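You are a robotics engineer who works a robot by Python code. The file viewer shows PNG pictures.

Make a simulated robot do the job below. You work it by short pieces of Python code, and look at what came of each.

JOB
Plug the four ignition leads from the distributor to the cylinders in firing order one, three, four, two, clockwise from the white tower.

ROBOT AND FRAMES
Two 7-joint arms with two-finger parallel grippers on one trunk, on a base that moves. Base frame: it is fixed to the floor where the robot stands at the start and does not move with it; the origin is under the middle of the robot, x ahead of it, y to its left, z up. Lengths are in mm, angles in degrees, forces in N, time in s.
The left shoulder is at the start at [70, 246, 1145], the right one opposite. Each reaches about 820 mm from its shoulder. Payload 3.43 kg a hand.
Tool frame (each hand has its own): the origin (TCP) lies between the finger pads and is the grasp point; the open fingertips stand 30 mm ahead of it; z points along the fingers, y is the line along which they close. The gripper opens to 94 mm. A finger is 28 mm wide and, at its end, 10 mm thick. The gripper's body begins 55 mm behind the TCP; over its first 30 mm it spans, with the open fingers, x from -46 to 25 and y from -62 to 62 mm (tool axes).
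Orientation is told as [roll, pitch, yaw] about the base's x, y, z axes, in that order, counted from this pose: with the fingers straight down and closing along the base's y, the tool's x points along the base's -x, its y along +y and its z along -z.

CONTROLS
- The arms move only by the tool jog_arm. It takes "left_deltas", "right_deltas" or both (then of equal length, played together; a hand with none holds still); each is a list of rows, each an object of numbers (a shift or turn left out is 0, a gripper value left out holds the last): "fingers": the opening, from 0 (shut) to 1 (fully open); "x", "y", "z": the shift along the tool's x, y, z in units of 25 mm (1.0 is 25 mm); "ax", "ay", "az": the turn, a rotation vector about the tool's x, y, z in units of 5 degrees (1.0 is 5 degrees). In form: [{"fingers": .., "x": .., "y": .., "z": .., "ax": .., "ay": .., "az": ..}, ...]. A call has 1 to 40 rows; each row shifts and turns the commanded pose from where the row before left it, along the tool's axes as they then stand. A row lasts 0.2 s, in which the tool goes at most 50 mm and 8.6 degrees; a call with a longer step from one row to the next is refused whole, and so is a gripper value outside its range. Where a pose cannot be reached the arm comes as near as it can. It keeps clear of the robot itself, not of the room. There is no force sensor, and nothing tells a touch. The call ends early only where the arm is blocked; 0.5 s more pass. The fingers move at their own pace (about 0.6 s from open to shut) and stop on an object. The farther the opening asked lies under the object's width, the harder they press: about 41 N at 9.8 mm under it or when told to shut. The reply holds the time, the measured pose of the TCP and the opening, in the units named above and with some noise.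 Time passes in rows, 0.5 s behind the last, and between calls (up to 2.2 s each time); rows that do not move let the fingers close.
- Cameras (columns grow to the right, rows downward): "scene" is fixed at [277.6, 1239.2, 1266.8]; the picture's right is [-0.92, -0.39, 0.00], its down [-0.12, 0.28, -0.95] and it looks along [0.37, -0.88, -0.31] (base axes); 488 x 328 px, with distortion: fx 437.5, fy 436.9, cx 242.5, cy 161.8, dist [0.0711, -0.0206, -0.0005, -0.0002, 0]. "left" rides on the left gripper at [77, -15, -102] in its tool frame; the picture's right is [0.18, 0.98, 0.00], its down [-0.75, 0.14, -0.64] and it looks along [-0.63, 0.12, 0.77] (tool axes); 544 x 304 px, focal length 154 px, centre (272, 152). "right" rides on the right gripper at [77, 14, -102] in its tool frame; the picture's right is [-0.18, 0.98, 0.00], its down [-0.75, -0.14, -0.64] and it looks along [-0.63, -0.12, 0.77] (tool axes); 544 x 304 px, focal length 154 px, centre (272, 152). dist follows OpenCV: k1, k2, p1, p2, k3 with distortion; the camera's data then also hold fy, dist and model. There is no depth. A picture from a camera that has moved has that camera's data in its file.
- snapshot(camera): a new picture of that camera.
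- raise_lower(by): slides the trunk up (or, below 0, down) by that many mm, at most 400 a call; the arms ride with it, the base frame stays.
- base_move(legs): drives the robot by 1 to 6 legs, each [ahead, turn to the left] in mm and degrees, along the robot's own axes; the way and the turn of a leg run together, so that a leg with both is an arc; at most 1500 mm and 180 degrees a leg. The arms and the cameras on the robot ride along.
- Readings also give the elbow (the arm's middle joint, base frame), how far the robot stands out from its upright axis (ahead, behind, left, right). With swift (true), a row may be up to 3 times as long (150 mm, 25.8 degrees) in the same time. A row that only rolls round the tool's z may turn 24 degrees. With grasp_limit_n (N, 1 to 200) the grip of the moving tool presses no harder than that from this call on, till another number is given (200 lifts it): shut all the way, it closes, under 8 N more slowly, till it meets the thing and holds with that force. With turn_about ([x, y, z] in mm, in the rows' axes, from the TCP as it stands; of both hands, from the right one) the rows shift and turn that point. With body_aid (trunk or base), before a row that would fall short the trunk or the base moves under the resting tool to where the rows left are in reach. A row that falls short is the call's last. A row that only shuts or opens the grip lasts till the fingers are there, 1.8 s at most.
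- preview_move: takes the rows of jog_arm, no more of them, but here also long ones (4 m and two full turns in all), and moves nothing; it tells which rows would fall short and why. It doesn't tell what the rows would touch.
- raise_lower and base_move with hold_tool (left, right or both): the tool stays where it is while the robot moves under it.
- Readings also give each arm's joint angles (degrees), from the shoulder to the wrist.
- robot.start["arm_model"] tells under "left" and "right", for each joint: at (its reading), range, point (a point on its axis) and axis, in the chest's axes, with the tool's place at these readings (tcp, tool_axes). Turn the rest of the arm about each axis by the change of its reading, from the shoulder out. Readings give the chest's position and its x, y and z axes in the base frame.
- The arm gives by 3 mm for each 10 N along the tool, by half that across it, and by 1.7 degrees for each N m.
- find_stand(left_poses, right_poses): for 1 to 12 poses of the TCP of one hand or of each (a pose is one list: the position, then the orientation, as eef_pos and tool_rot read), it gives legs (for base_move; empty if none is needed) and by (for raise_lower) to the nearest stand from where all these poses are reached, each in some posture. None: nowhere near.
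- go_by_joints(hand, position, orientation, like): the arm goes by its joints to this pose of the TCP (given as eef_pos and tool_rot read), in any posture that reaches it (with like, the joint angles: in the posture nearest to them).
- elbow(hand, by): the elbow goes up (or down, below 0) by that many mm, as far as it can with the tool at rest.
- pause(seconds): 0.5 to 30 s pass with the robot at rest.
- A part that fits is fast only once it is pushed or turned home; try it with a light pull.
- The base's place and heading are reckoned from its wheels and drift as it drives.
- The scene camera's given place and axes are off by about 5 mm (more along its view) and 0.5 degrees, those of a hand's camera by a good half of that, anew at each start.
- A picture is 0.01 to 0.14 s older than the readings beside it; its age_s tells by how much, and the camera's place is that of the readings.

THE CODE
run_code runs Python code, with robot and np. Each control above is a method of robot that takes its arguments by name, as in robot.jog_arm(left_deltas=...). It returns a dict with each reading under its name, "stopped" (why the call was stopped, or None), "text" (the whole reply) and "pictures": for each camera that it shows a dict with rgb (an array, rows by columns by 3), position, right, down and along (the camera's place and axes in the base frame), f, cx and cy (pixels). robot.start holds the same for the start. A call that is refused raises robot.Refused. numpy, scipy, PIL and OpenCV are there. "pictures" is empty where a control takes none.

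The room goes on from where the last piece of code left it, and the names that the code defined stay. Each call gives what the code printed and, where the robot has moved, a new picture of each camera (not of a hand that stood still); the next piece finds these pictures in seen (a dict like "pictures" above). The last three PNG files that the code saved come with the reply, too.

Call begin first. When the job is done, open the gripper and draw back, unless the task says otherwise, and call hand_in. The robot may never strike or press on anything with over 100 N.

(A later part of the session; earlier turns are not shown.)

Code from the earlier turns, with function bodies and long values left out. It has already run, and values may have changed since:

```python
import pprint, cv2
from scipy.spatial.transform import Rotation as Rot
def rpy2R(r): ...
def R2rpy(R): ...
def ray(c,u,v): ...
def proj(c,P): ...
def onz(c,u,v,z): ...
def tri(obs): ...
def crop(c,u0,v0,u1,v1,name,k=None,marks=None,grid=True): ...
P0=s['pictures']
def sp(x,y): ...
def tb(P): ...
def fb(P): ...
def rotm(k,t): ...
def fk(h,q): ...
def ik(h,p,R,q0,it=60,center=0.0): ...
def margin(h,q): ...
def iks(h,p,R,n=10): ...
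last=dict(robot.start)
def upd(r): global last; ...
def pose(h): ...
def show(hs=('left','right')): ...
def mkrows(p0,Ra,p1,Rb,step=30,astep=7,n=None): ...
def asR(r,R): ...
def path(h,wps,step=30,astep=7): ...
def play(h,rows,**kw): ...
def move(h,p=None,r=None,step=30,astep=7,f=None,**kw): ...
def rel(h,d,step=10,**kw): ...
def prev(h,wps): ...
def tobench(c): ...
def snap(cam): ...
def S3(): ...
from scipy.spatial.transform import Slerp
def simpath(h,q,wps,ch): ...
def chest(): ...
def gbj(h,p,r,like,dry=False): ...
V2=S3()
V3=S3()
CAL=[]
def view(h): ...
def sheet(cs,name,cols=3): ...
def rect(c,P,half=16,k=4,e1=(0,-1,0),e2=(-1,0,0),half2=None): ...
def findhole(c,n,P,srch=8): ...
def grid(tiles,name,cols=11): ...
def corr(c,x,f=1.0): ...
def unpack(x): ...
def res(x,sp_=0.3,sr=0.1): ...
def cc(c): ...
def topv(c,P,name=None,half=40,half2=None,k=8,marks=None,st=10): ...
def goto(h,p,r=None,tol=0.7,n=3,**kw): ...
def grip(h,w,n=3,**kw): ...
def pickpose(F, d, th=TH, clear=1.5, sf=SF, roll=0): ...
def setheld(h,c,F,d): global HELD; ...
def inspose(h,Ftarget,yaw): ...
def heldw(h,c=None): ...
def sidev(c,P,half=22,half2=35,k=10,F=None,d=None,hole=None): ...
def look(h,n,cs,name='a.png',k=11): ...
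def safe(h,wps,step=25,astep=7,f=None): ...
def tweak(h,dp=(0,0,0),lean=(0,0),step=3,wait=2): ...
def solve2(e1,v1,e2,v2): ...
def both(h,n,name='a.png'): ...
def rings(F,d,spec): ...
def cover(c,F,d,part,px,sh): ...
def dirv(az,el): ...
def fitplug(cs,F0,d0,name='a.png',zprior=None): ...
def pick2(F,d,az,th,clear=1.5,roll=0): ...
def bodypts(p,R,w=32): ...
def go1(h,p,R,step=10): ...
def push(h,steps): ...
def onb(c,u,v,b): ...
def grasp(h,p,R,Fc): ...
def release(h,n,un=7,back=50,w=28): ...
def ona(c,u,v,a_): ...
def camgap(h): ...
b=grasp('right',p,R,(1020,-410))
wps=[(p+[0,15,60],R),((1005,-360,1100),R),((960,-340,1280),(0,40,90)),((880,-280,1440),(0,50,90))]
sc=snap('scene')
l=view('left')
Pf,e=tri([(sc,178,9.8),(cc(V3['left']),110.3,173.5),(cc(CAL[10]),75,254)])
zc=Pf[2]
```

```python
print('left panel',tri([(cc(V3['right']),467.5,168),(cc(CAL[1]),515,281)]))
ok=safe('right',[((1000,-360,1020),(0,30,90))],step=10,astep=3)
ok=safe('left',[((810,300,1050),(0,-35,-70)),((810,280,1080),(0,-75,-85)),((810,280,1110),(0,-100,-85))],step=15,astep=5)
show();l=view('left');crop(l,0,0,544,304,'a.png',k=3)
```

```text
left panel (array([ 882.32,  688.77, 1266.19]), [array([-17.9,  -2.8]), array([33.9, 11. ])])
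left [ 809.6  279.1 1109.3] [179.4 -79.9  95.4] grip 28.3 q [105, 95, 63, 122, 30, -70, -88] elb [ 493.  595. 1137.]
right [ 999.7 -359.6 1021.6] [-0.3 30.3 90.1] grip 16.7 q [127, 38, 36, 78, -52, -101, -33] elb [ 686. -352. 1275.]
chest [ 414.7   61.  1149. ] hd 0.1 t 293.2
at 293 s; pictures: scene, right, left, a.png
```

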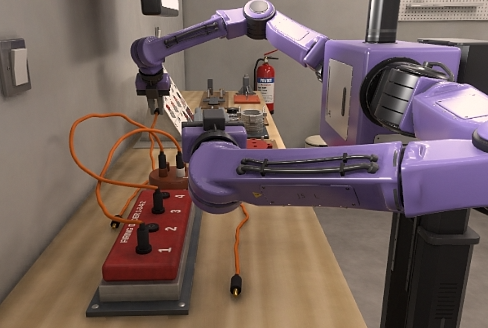

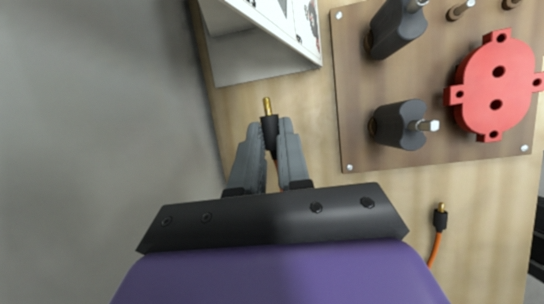

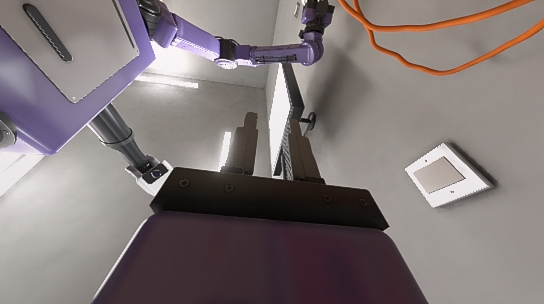

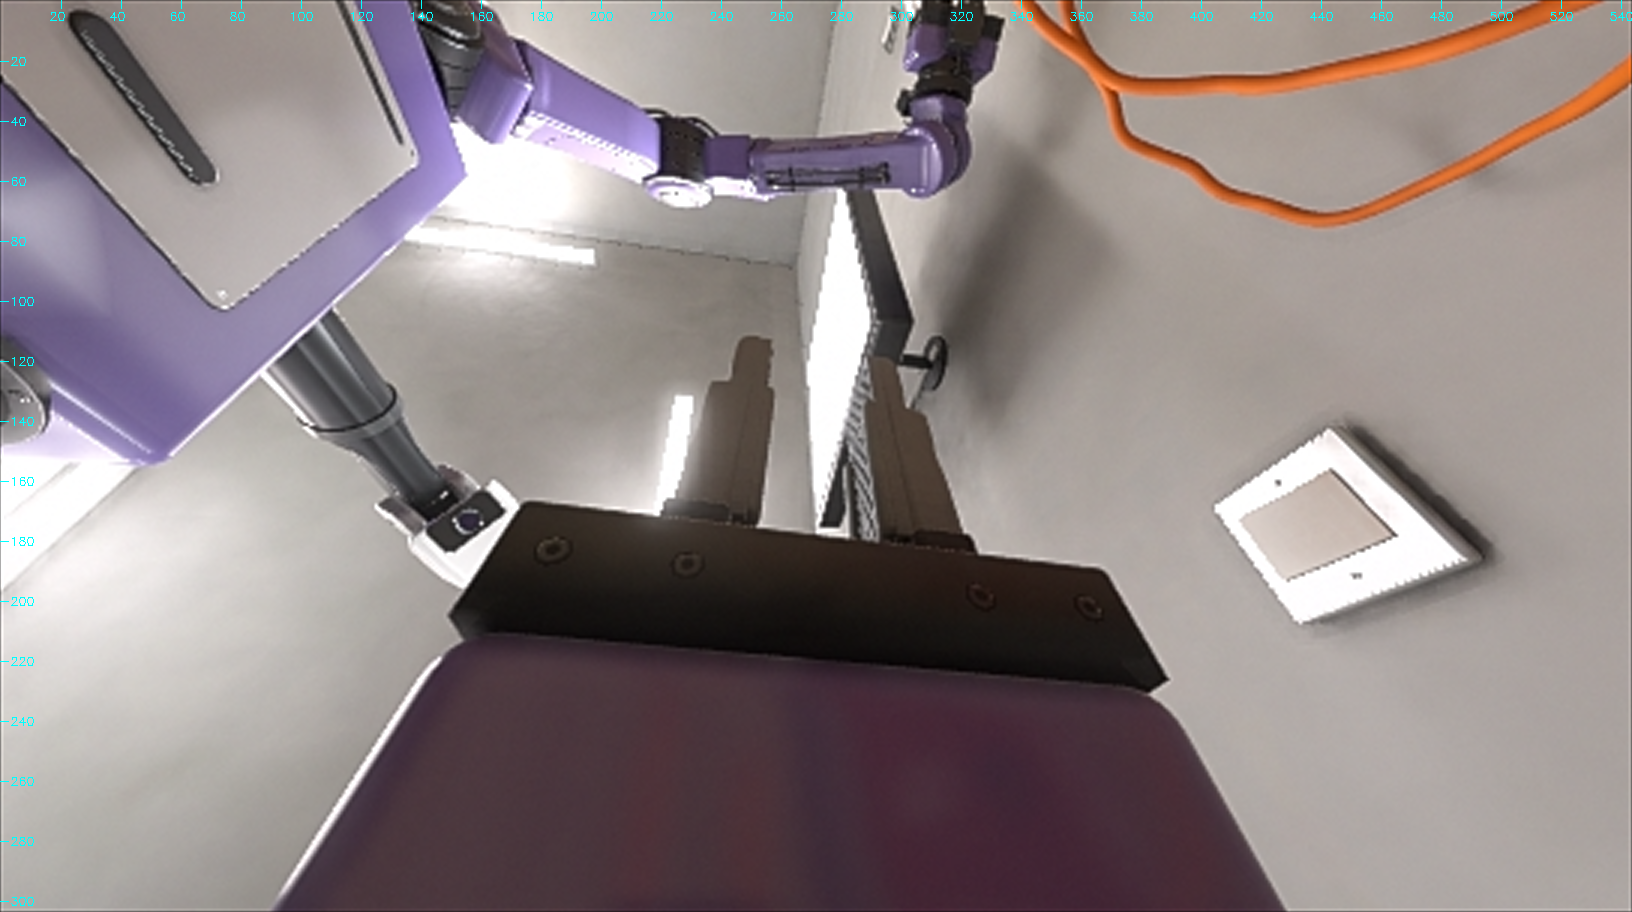

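```python
sc=snap('scene')
print(tri([(cc(l),290,106.5),(sc,160.5,14.5)]),tri([(cc(l),304,107),(sc,142,14.5)]),tri([(cc(l),280,64),(sc,178,15.5),(cc(V3['left']),111,170)]))
c3r=cc(V3['right']);print('left screen',[ona(c3r,u,v,925).round() for u,v in[(467.5,168),(400,178),(477,252)]],[ona(c3r,u,v,1050).round() for u,v in[(467.5,168),(400,178)]])
print('screen moved?',np.abs(sc['rgb'][0:16,138:182].astype(int)-P0['scene']['rgb'][0:16,138:182]).mean())
grid([cv2.resize(c['rgb'][0:24,130:190],None,fx=10,fy=10,interpolation=cv2.INTER_CUBIC) for c in(P0['scene'],sc)],'a.png',2)
```

```text
(array([ 921.84,  -37.94, 1278.5 ]), [array([ 1.1, -0. ]), array([ 1.5, -0.4])]) (array([ 965.87,  -43.17, 1277.72]), [array([ 0.4, -0. ]), array([ 0.5, -0.2])]) (array([ 915.05, -360.96, 1275.8 ]), [array([-0.1, -1.8]), array([2.2, 1.1]), array([2.9, 2.6])])
left screen [array([ 925., 1450., 1409.]), array([ 925.,  373., 1248.]), array([ 925., 1320., 1890.])] [array([1050., 2621., 1613.]), array([1050.,  744., 1333.])]
screen moved? 1.0710227272727273
at 293 s; pictures: a.png
```

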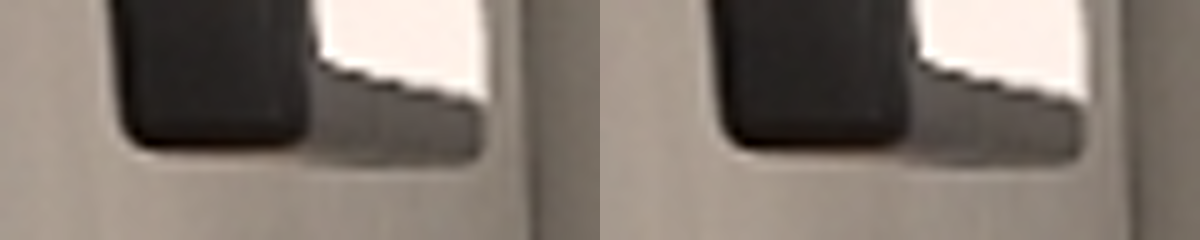

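```python
a=view('right')
V2r=cc(V2['right'])
crop(a,330,0,544,200,'a.png');crop(V2r,80,40,240,150,'b.png');crop(P0['scene'],190,100,250,170,'c.png')
```

```text
at 293 s; pictures: a.png, b.png, c.png
```

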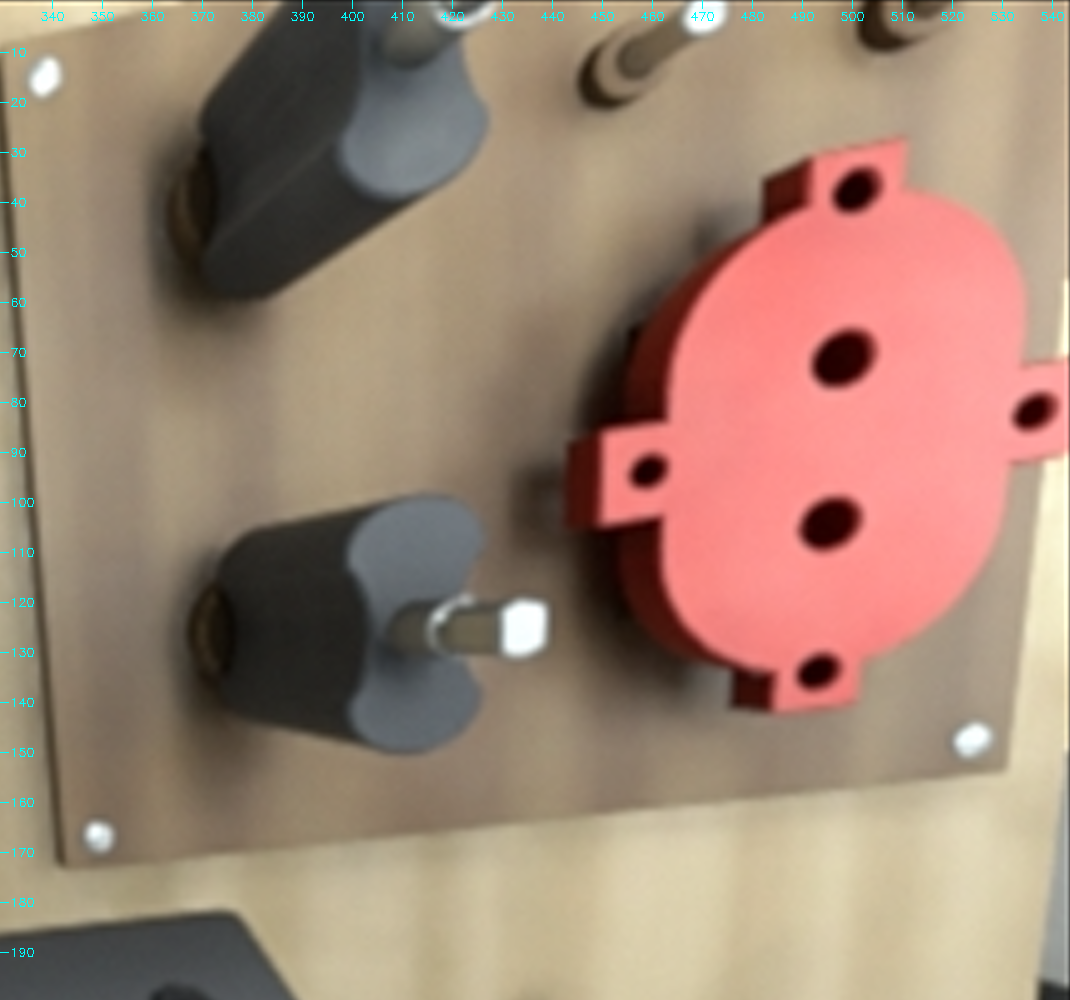

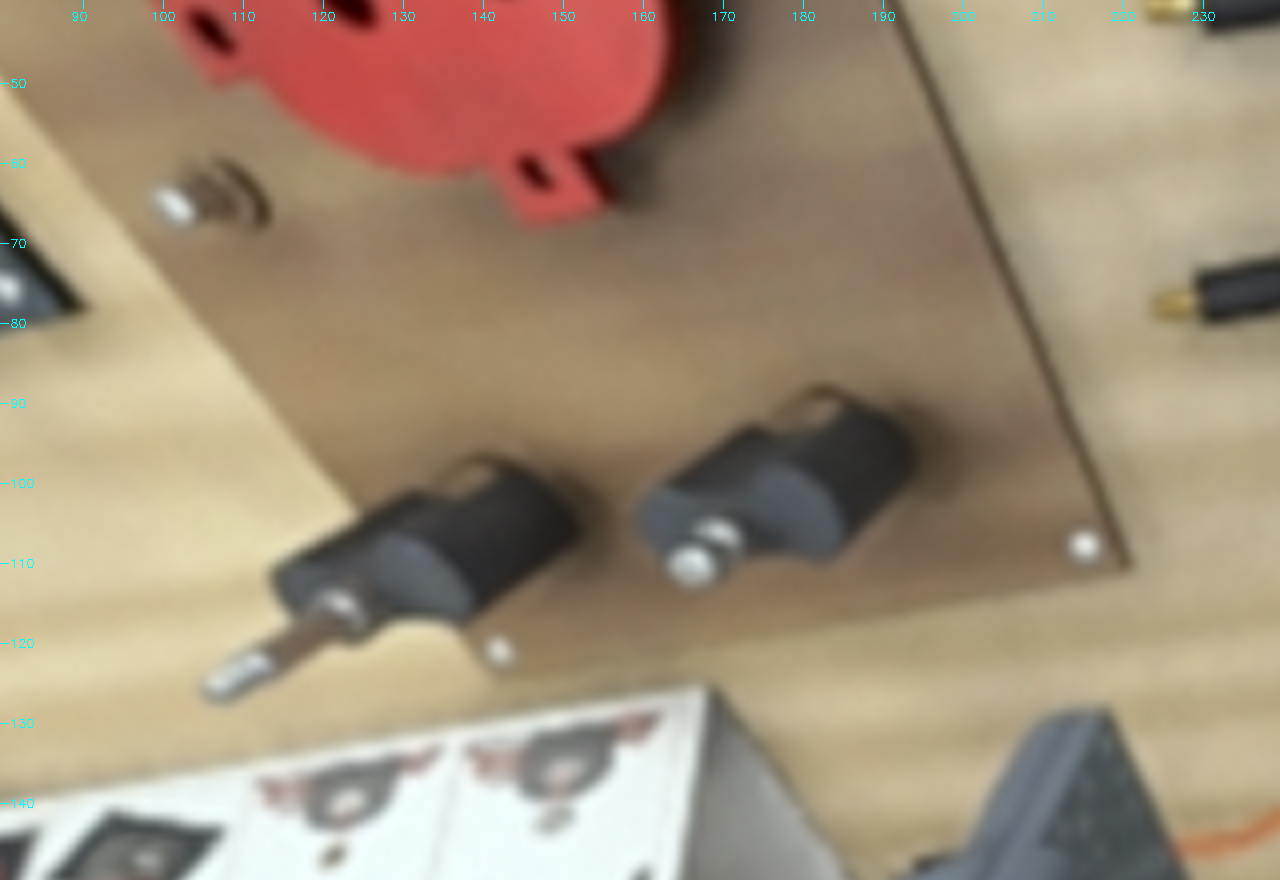

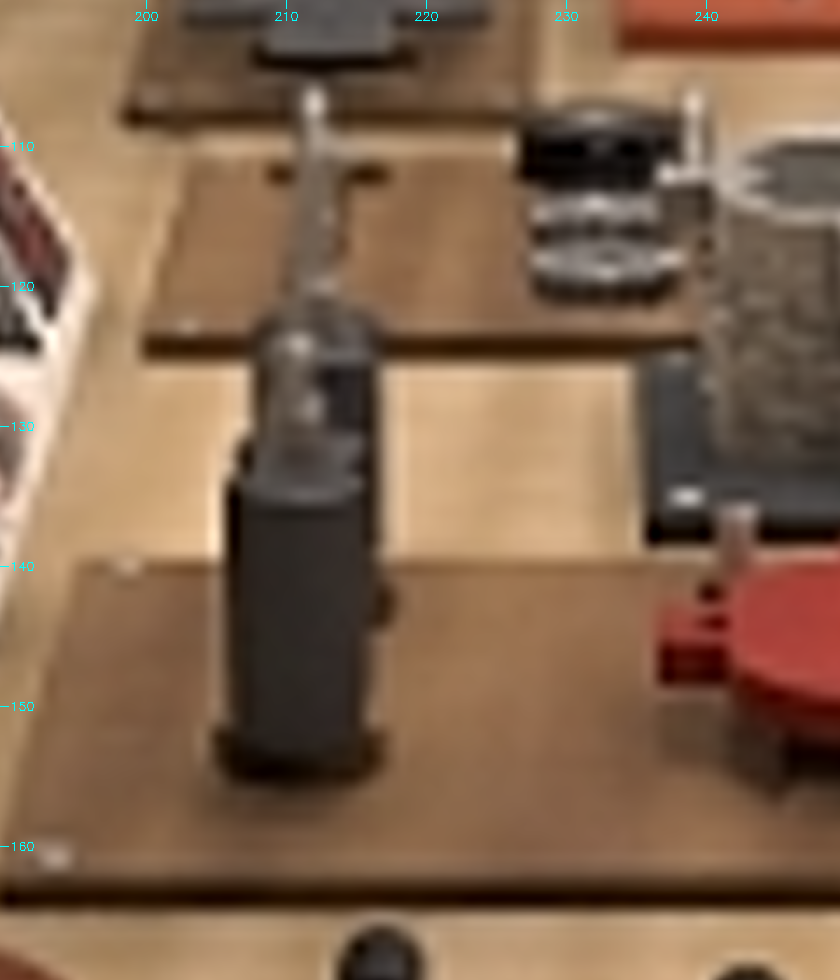

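```python
S0=tobench(P0['scene'])
print(tri([(cc(a),434.5,125),(V2r,166,110),(S0,210.5,124)]),tri([(V2r,107,125.5),(S0,212,106.5)]))
SCR=(np.array([918,-445,1275]),np.array([970,-35,1700]))
def scrgap(h,q,ch=None):
    ch=chest() if ch is None else ch
    p,R,pts,_=fk(h,q);pts=pts+ch;p=p+ch;s_=1 if h=='right' else -1
    sp_=[(pts[3]+(pts[5]-pts[3])*t,55) for t in np.linspace(0,1,8)]+[(pts[5],62),(p+R@[0,0,-130],45),(p+R@[0,30,-80],35),(p+R@[0,-30,-80],35),(p+R@[88,16*s_,-115],30),(p,35)]
    return min(np.linalg.norm(np.maximum(0,np.maximum(SCR[0]-c,c-SCR[1])))-r for c,r in sp_)
wps=[((900,-340,1025),(0,30,90)),((830,-350,1050),(0,35,90)),((800,-400,1130),(0,40,90)),((790,-440,1250),(0,45,90))]
qs=simpath('right',np.array(last['right_joint angles']),wps,chest());print(qs[::15].round());print([round(scrgap('right',q)) for q in qs[::3]])
prev('right',wps)
```

```text
(array([ 831.91, -353.52,  957.44]), [array([-3.3,  0.2]), array([0.4, 0. ]), array([ 0.6, -0.6])]) (array([ 832.62, -488.87,  985.51]), [array([0.2, 0.4]), array([0.2, 0.1])])
Traceback (most recent call last):
  File "code80", line 11, in <module>
    qs=simpath('right',np.array(last['right_joint angles']),wps,chest());print(qs[::15].round());print([round(scrgap('right',q)) for q in qs[::3]])
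                                                                               ~~^^^^^^
TypeError: 'NoneType' object is not subscriptable
at 293 s; pictures: none, as the robot has not moved
```

```python
def simpath(h,q,wps,ch):
    p,R,_,_=fk(h,q);p=p+ch;qs=[np.array(q,float)]
    for p1,r1 in wps:
        R1=asR(r1,R);sl=Slerp([0,1],Rot.from_matrix([R,R1]))
        for t in np.linspace(0,1,16)[1:]:
            q,ok=ik(h,p+(np.array(p1)-p)*t-ch,sl(t).as_matrix(),q,it=30,center=0.1)
            if not ok:print('fail at',p1,round(t,2),q.round());return np.array(qs)
            qs.append(q)
        p,R=np.array(p1,float),R1
    return np.array(qs)
wps=[((900,-340,1025),(0,30,90)),((830,-350,1050),(0,35,90)),((800,-400,1130),(0,40,90)),((790,-440,1250),(0,45,90)),((790,-290,1420),(0,55,90))]
qs=simpath('right',np.array(last['right_joint angles']),wps,chest());print(qs[::15].round());print([round(scrgap('right',q)) for q in qs[::3]])
prev('right',wps)
```

```text
fail at (800, -400, 1130) 0.8 [ 170.   72.   24.  123.  -37. -152.    5.]
[[ 127.   38.   36.   78.  -52. -101.  -33.]
 [ 140.   55.   36.  107.  -54. -113.  -14.]
 [ 150.   68.   35.  122.  -49. -134.    1.]]
[10, 11, 19, 21, 24, 25, 26, 29, 35, 42, 50, 47, 46, 47]
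right hand would fall short: row 7, 8, 9, 10, 11, 12, 13 (row 7: joint 1, 6 at its end (1 is at the shoulder); short by 43.0 mm and 2.0 degrees; the last pose is in reach with the trunk moved by -150.0 mm; with body_aid the robot looks for a place from which the rows are in reach)
at 293 s; pictures: scene
```

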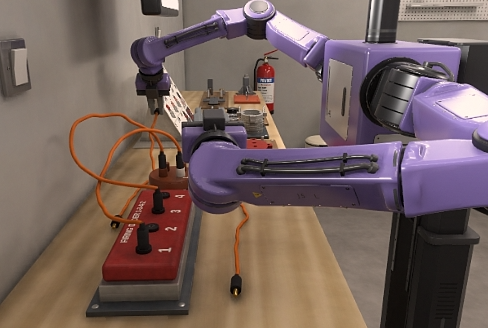

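```python
wps=[((890,-370,1015),(0,28,90)),((820,-380,1035),(0,15,90)),((805,-400,1090),(0,-10,90)),((805,-440,1170),(0,-35,90)),((805,-450,1230),(0,-40,90))]
qs=simpath('right',np.array(last['right_joint angles']),wps,chest());print(qs[::15].round());print([round(scrgap('right',q)) for q in qs[::3]])
prev('right',wps)
ok=safe('left',[((810,280,1080),(0,-70,-85)),((810,230,1060),(0,-40,-70))],step=15,astep=5)
for w in wps[:2]:
    ok=safe('right',[(np.array(w[0]),w[1])],step=10,astep=3);print(scrgap('right',last['right_joint angles']))
    if not ok:break
show()
```

```text
fail at (805, -450, 1230) 0.07 [ 131.   88.   78.   80.   21. -164.   -5.]
[[ 127.   38.   36.   78.  -52. -101.  -33.]
 [ 138.   64.   39.  108.  -58. -116.  -17.]
 [ 123.   88.   69.  118.  -46. -136.  -11.]
 [ 113.   93.   89.  106.  -21. -140.  -19.]
 [ 127.   88.   81.   80.   19. -163.   -6.]]
[10, 13, 22, 28, 30, 34, 32, 33, 37, 43, 51, 47, 46, 46, 48, 51, 52, 56, 65, 66, 66]
every row is in reach
34.14372590236293
48.85880174682747
left [ 811.4  231.5 1060.3] [  0.3 -39.9 -69.8] grip 28.3 q [112, 84, 79, 136, -49, -68, -1] elb [ 540.  594. 1163.]
right [ 819.5 -380.1 1035.6] [-0.1 15.1 90. ] grip 16.7 q [165, 85, 25, 118, -47, -131, -15] elb [ 521. -470. 1176.]
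chest [ 415.2   60.6 1147.5] hd 0.1 t 302.7
at 303 s; pictures: scene, right, left
```

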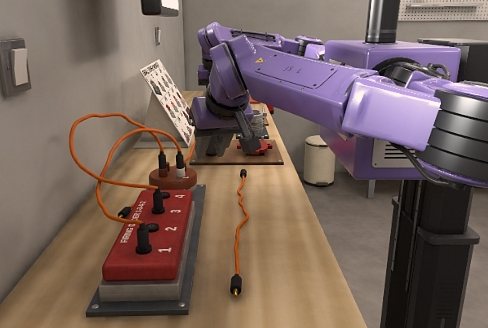

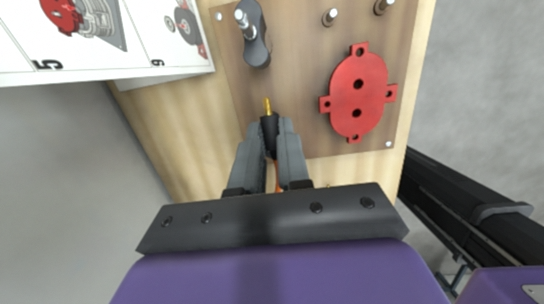

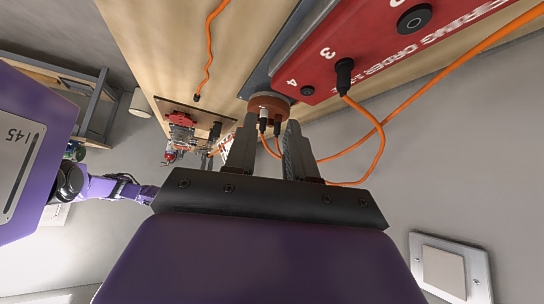

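```python
def rise(h,wps,step=12,astep=4):
    qs=simpath(h,np.array(last[h+'_joint angles']),wps,chest());g=min(scrgap(h,q) for q in qs);print('sim end',qs[-1].round(),'min gap',round(g))
    if g<25:print('NOT MOVED: screen');return False
    ok=safe(h,[(np.array(p,float),r) for p,r in wps],step=step,astep=astep);print('gap now',round(scrgap(h,last[h+'_joint angles'])));return ok
ok=safe('left',[((785,130,1020),(0,-35,-75)),((775,60,1000),(0,-45,-80))],step=15,astep=5,f=0.7)
ok=rise('right',[((805,-395,1085),(0,-12,85)),((805,-410,1130),(0,-35,80))])
show()
l=view('left');crop(l,150,40,420,220,'a.png')
```

```text
sim end [ 113.   96.   91.   94.   -5. -133.  -20.] min gap 46
gap now 85
left [ 773.    59.2 1000.8] [ -0.4 -45.  -79.6] grip 65.1 q [96, 53, 81, 136, -83, -46, 18] elb [ 681.  520. 1166.]
right [ 806.9 -410.7 1129.2] [  0.3 -34.8  79.8] grip 16.7 q [154, 98, 54, 94, -6, -139, -14] elb [ 490. -477. 1132.]
chest [ 413.8   62.  1153.9] hd 0.1 t 309.7
at 310 s; pictures: scene, right, left, a.png
```

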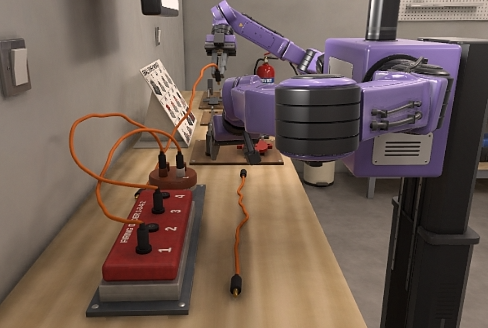

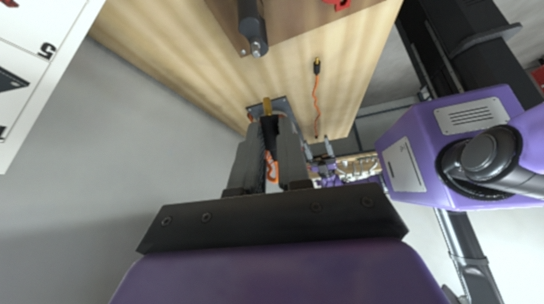

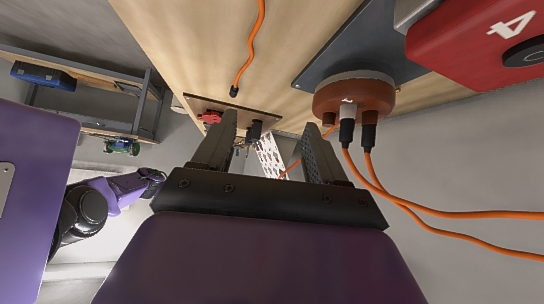

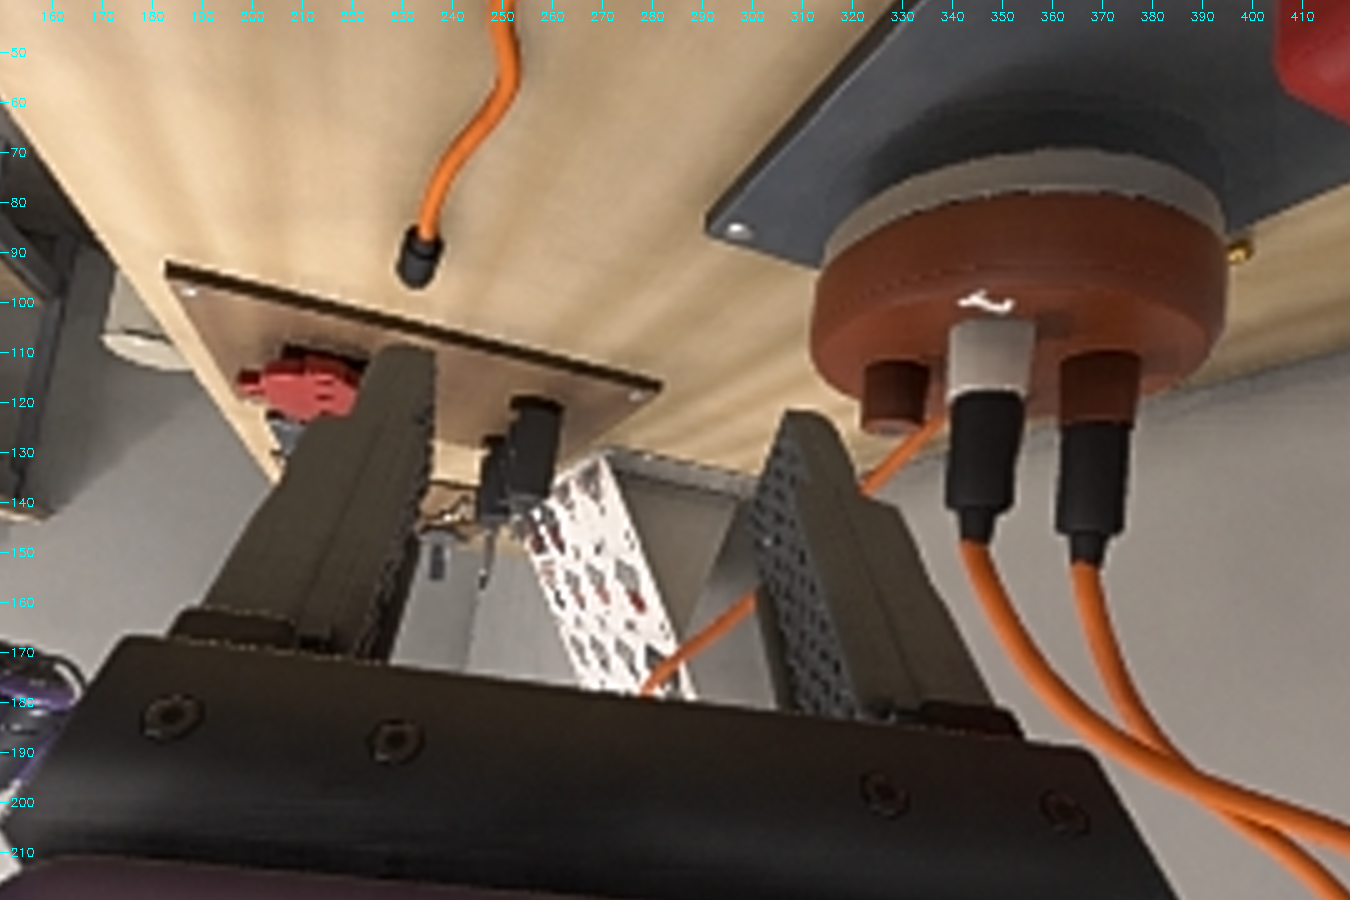

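```python
ok=rise('right',[((805,-400,1180),(0,-42,75)),((805,-385,1230),(0,-48,72))],step=10)
robot.pause(seconds=1);show()
l=view('left');crop(l,150,40,420,220,'a.png')
```

```text
sim end [ 122.   94.   94.   91.    3. -131.   -6.] min gap 67
gap now 68
left [ 772.9   59.1 1000.8] [ -0.4 -45.  -79.6] grip 65.1 q [94, 53, 82, 136, -83, -47, 18] elb [ 682.  522. 1164.]
right [ 804.1 -384.9 1230.6] [ -0.2 -48.3  72.3] grip 16.7 q [158, 94, 60, 91, 3, -133, -3] elb [ 498. -476. 1152.]
chest [ 413.7   62.  1153.9] hd 0.1 t 312.8
at 314 s; pictures: scene, right, a.png
```

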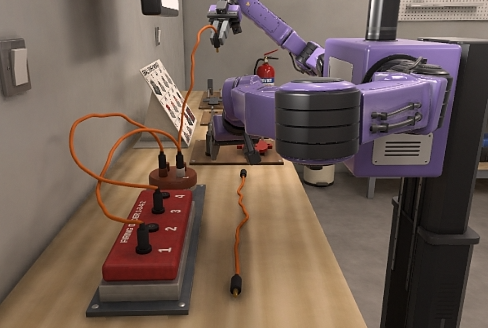

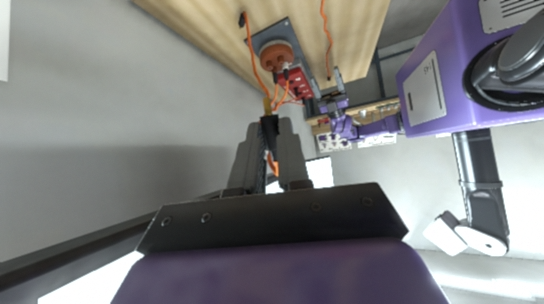

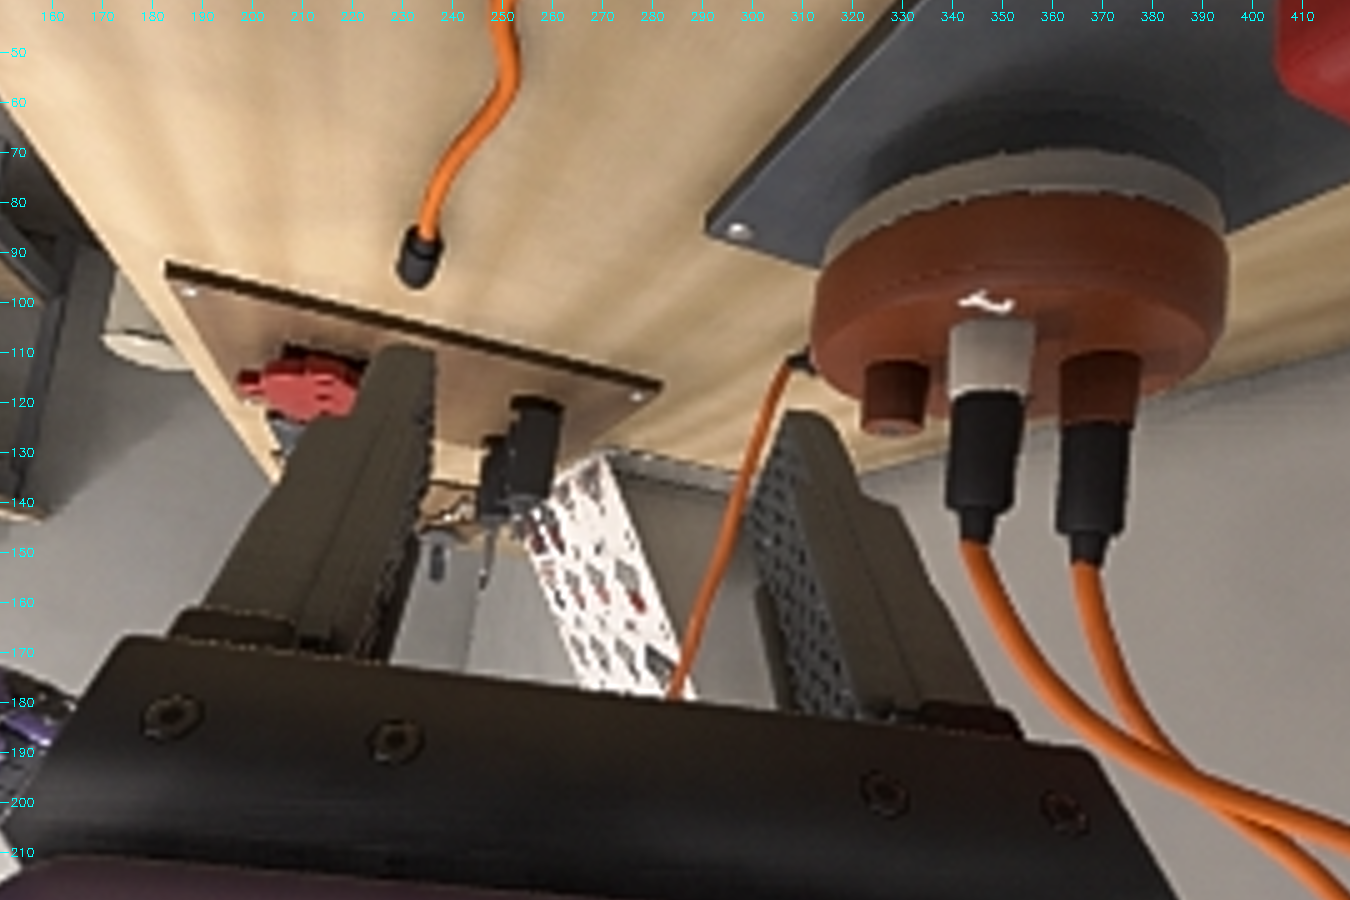

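```python
ok=rise('right',[((800,-310,1285),(0,-52,70)),((790,-270,1360),(0,-58,68))],step=8)
robot.pause(seconds=3);show()
l=view('left');crop(l,150,40,420,220,'a.png')
```

```text
sim end [ 133.   84.   98.   97.    0. -112.    9.] min gap 68
gap now 90
left [ 773.    59.2 1000.7] [ -0.4 -45.  -79.6] grip 65.1 q [95, 53, 84, 136, -80, -48, 18] elb [ 682.  521. 1157.]
right [ 791.4 -269.  1359.4] [ -0.  -57.8  67.9] grip 16.7 q [156, 82, 75, 95, 3, -111, 7] elb [ 518. -465. 1204.]
chest [ 413.7   61.3 1142.2] hd 0.1 t 319.1
at 323 s; pictures: scene, right, a.png
```

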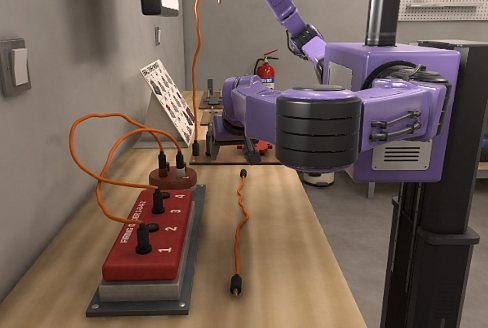

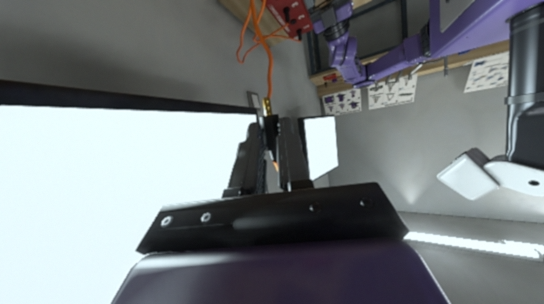

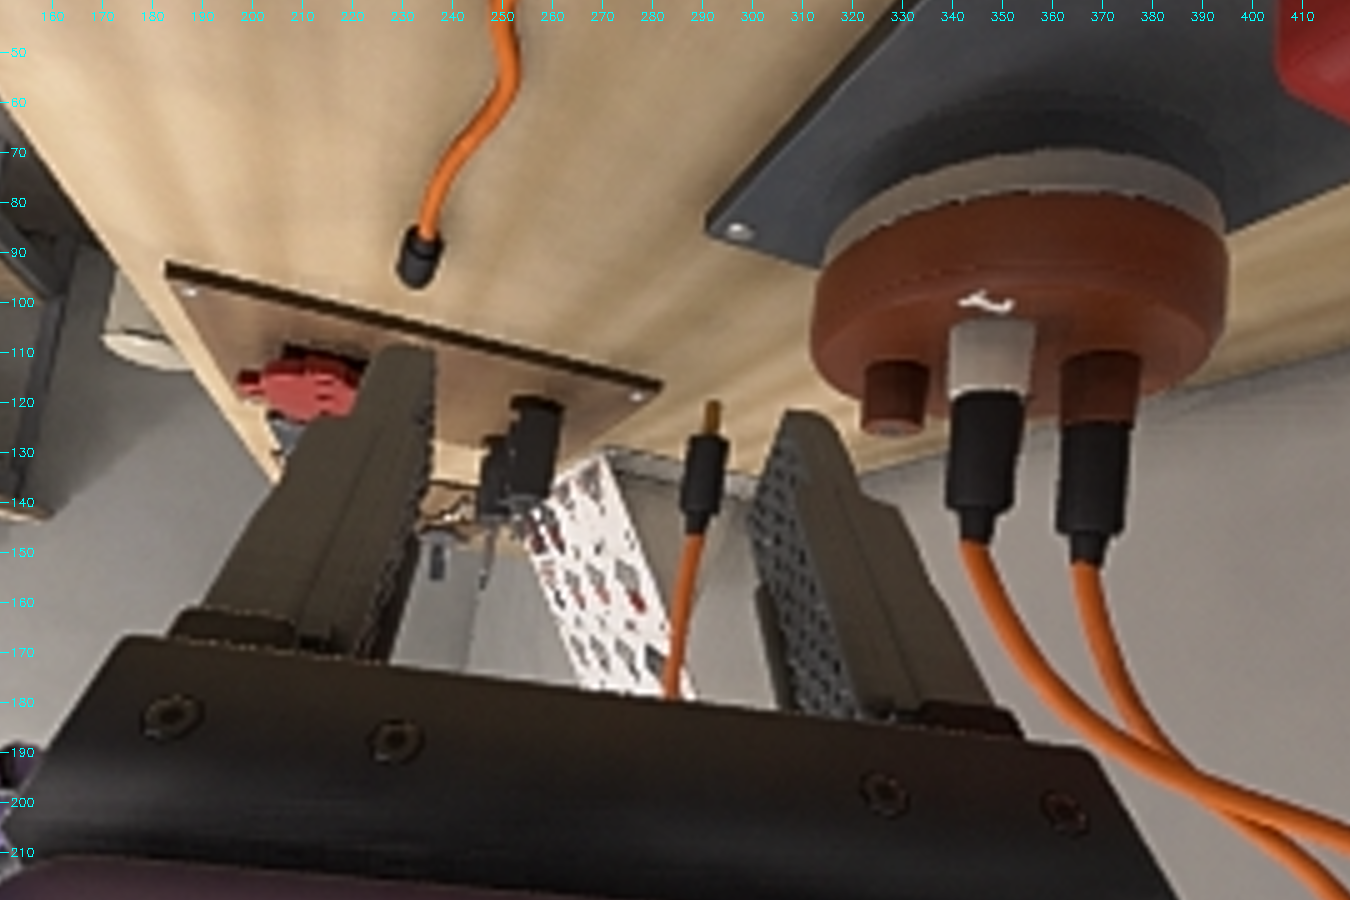

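```python
ok=safe('left',[((775,60,1000),(0,-60,-78))],step=10,astep=4)
ok=rise('right',[((735,-250,1385),(0,-58,68))],step=4)
robot.pause(seconds=6)
def blob(c,box,thr=60):
    u0,v0,u1,v1=box;I=c['rgb'][v0:v1,u0:u1].astype(float);m=(I.max(2)<thr);v,u=np.nonzero(m);return np.array([u.mean()+u0,v.mean()+v0,len(u)])
ls=[]
for i in range(5):
    ls.append(view('left'));robot.pause(seconds=0.5)
show()
grid([cv2.resize(c['rgb'][70:170,240:310],None,fx=4,fy=4,interpolation=cv2.INTER_CUBIC) for c in ls],'a.png',5)
sc=snap('scene');crop(sc,170,100,270,190,'b.png')
```

```text
sim end [ 138.   83.  104.  100.    5. -116.   21.] min gap 90
gap now 147
left [776.1  61.2 999.7] [  0.3 -59.9 -78.6] grip 65.1 q [86, 60, 84, 139, -94, -29, 10] elb [ 656.  543. 1129.]
right [ 733.7 -251.  1384.8] [  0.4 -58.1  67.6] grip 16.7 q [155, 83, 86, 100, 6, -114, 19] elb [ 514. -466. 1198.]
chest [ 413.7   61.1 1141.9] hd 0.1 t 329.4
at 338 s; pictures: scene, right, left, a.png, b.png
```

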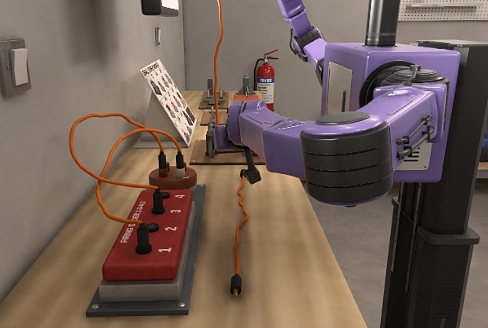

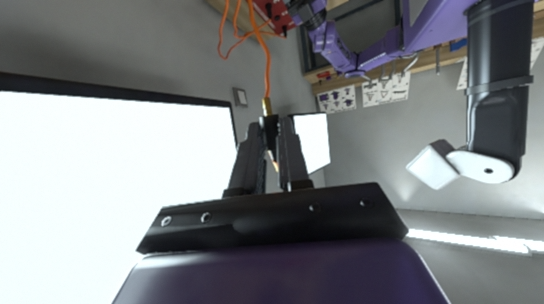

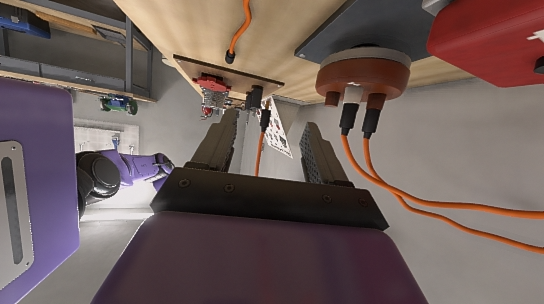

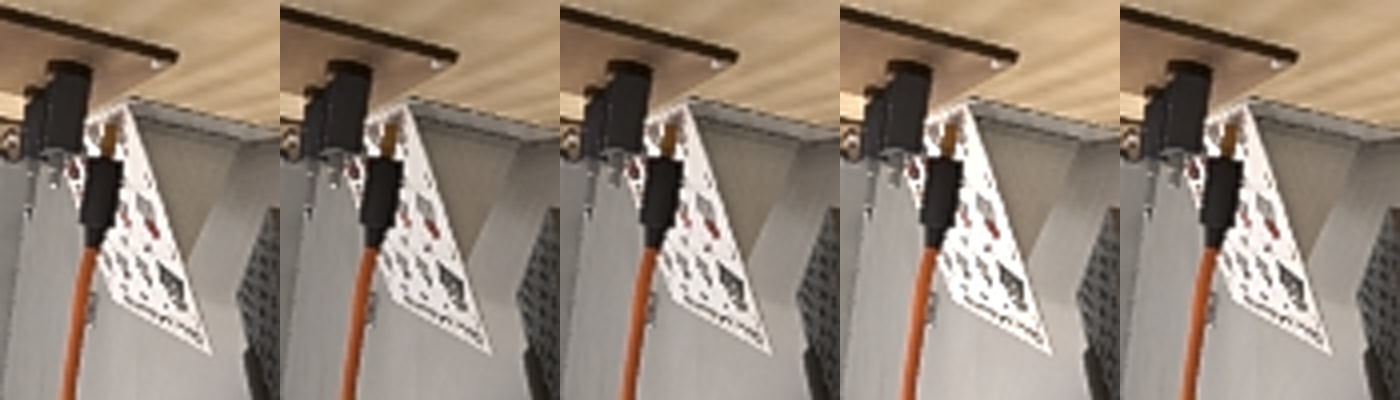

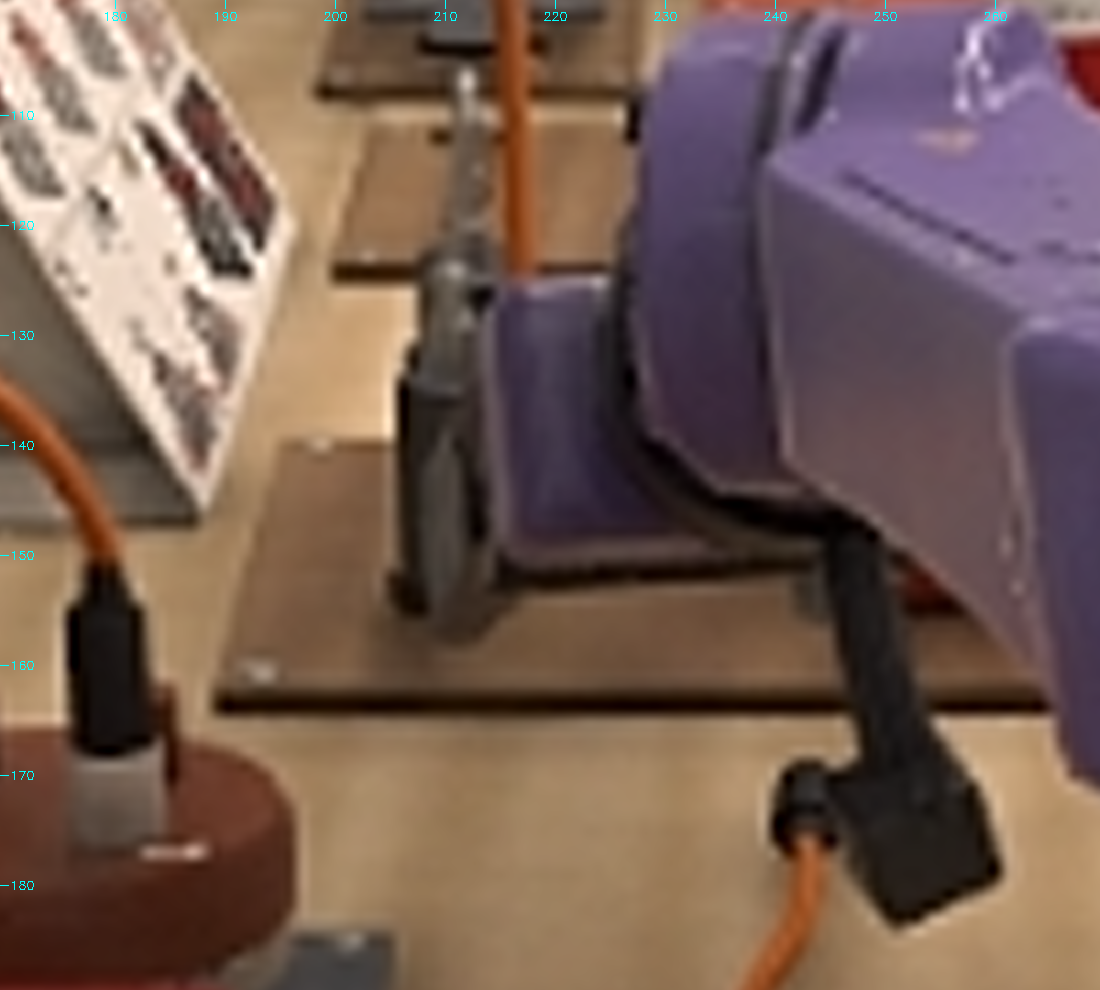

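```python
vs=[]
for p,r in [((735,-30,990),(0,-50,-55)),((815,-20,1010),(0,-55,-95)),((793,-35,985),(0,-60,-78))]:
    if safe('left',[(np.array(p),r)],step=12,astep=4):
        robot.pause(seconds=1.5);vs.append(view('left'))
show(['left'])
sheet(vs,'b.png')
F,d=fitplug(vs,(808,-105,950),(0,0.02,-1))
```

```text
left [791.4 -34.5 986.1] [  0.1 -60.1 -77.9] grip 65.1 q [81, 38, 87, 127, -114, -35, 34] elb [ 729.  460. 1100.]
chest [ 413.6   61.8 1141.8] hd 0.1 t 347.9
F [809.19 -99.65 954.15] az,el [131.99 -92.56] shifts [-0.26  0.43  0.66  0.01 -0.15 -0.53]
at 349 s; pictures: scene, left, b.png, a.png
```

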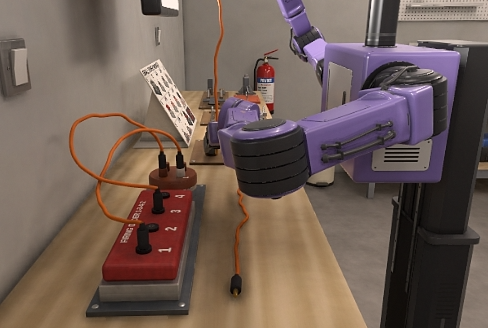

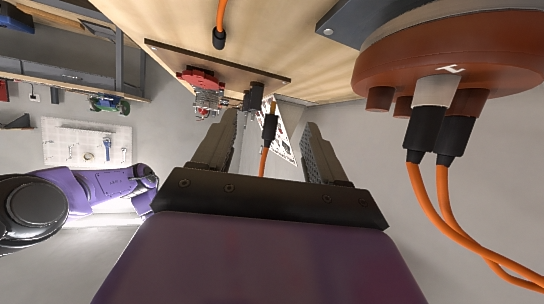

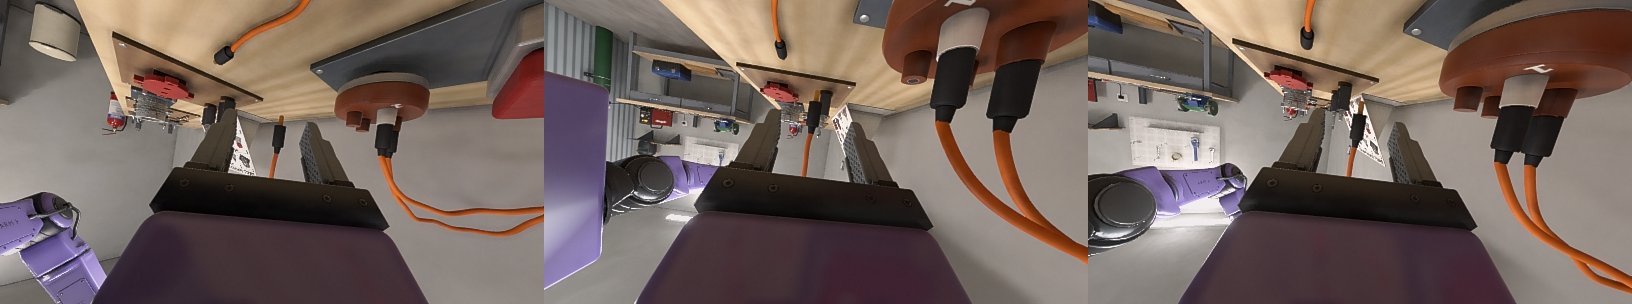

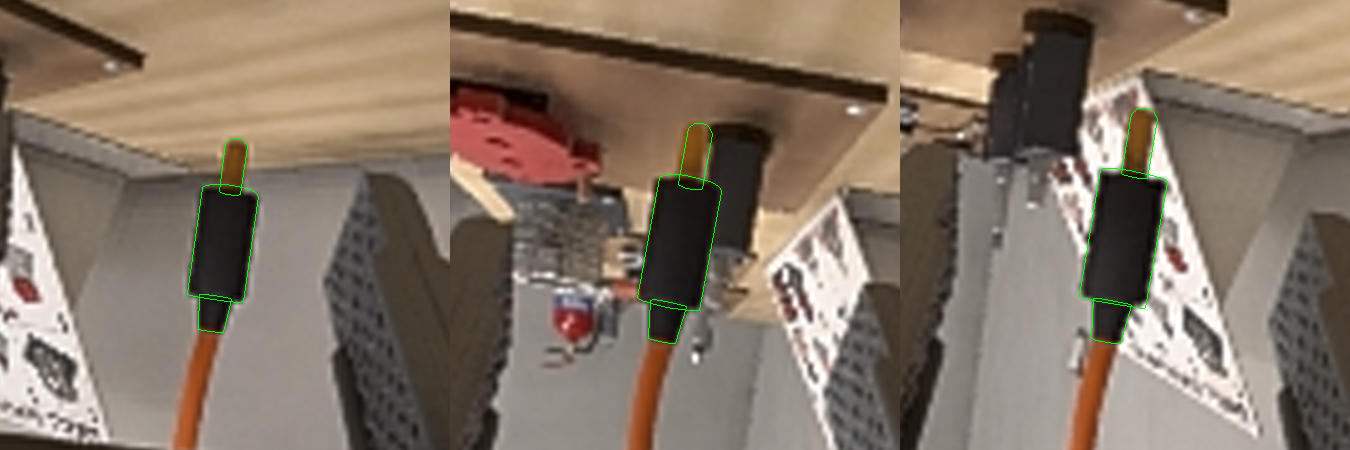

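```python
R=rpy2R([0,-60,-78]);Ft=np.array([16.3,0,34.8]);p=F-R@Ft
grip('left',36,3)
go1('left',p-R@[0,0,12],R,8);go1('left',p,R,4);print(pose('left')[0]-p)
robot.pause(seconds=1);a=view('left')
F2,d2=fitplug(vs[:1]+[a],F,d+[0.01,0.01,0],name='b.png');print('in tool',a['tR'].T@(F2-a['tp']))
crop(a,220,75,330,185,'a.png',marks=proj(cc(a),[a['tp']+a['tR']@Ft]))
```

```text
[-0.67 -0.67 -0.97]
F [808.56 -99.56 953.97] az,el [-59.14 -87.66] shifts [-0.12  0.57  0.12 -0.29]
in tool [16.16  0.18 33.68]
at 354 s; pictures: scene, left, b.png, a.png
```

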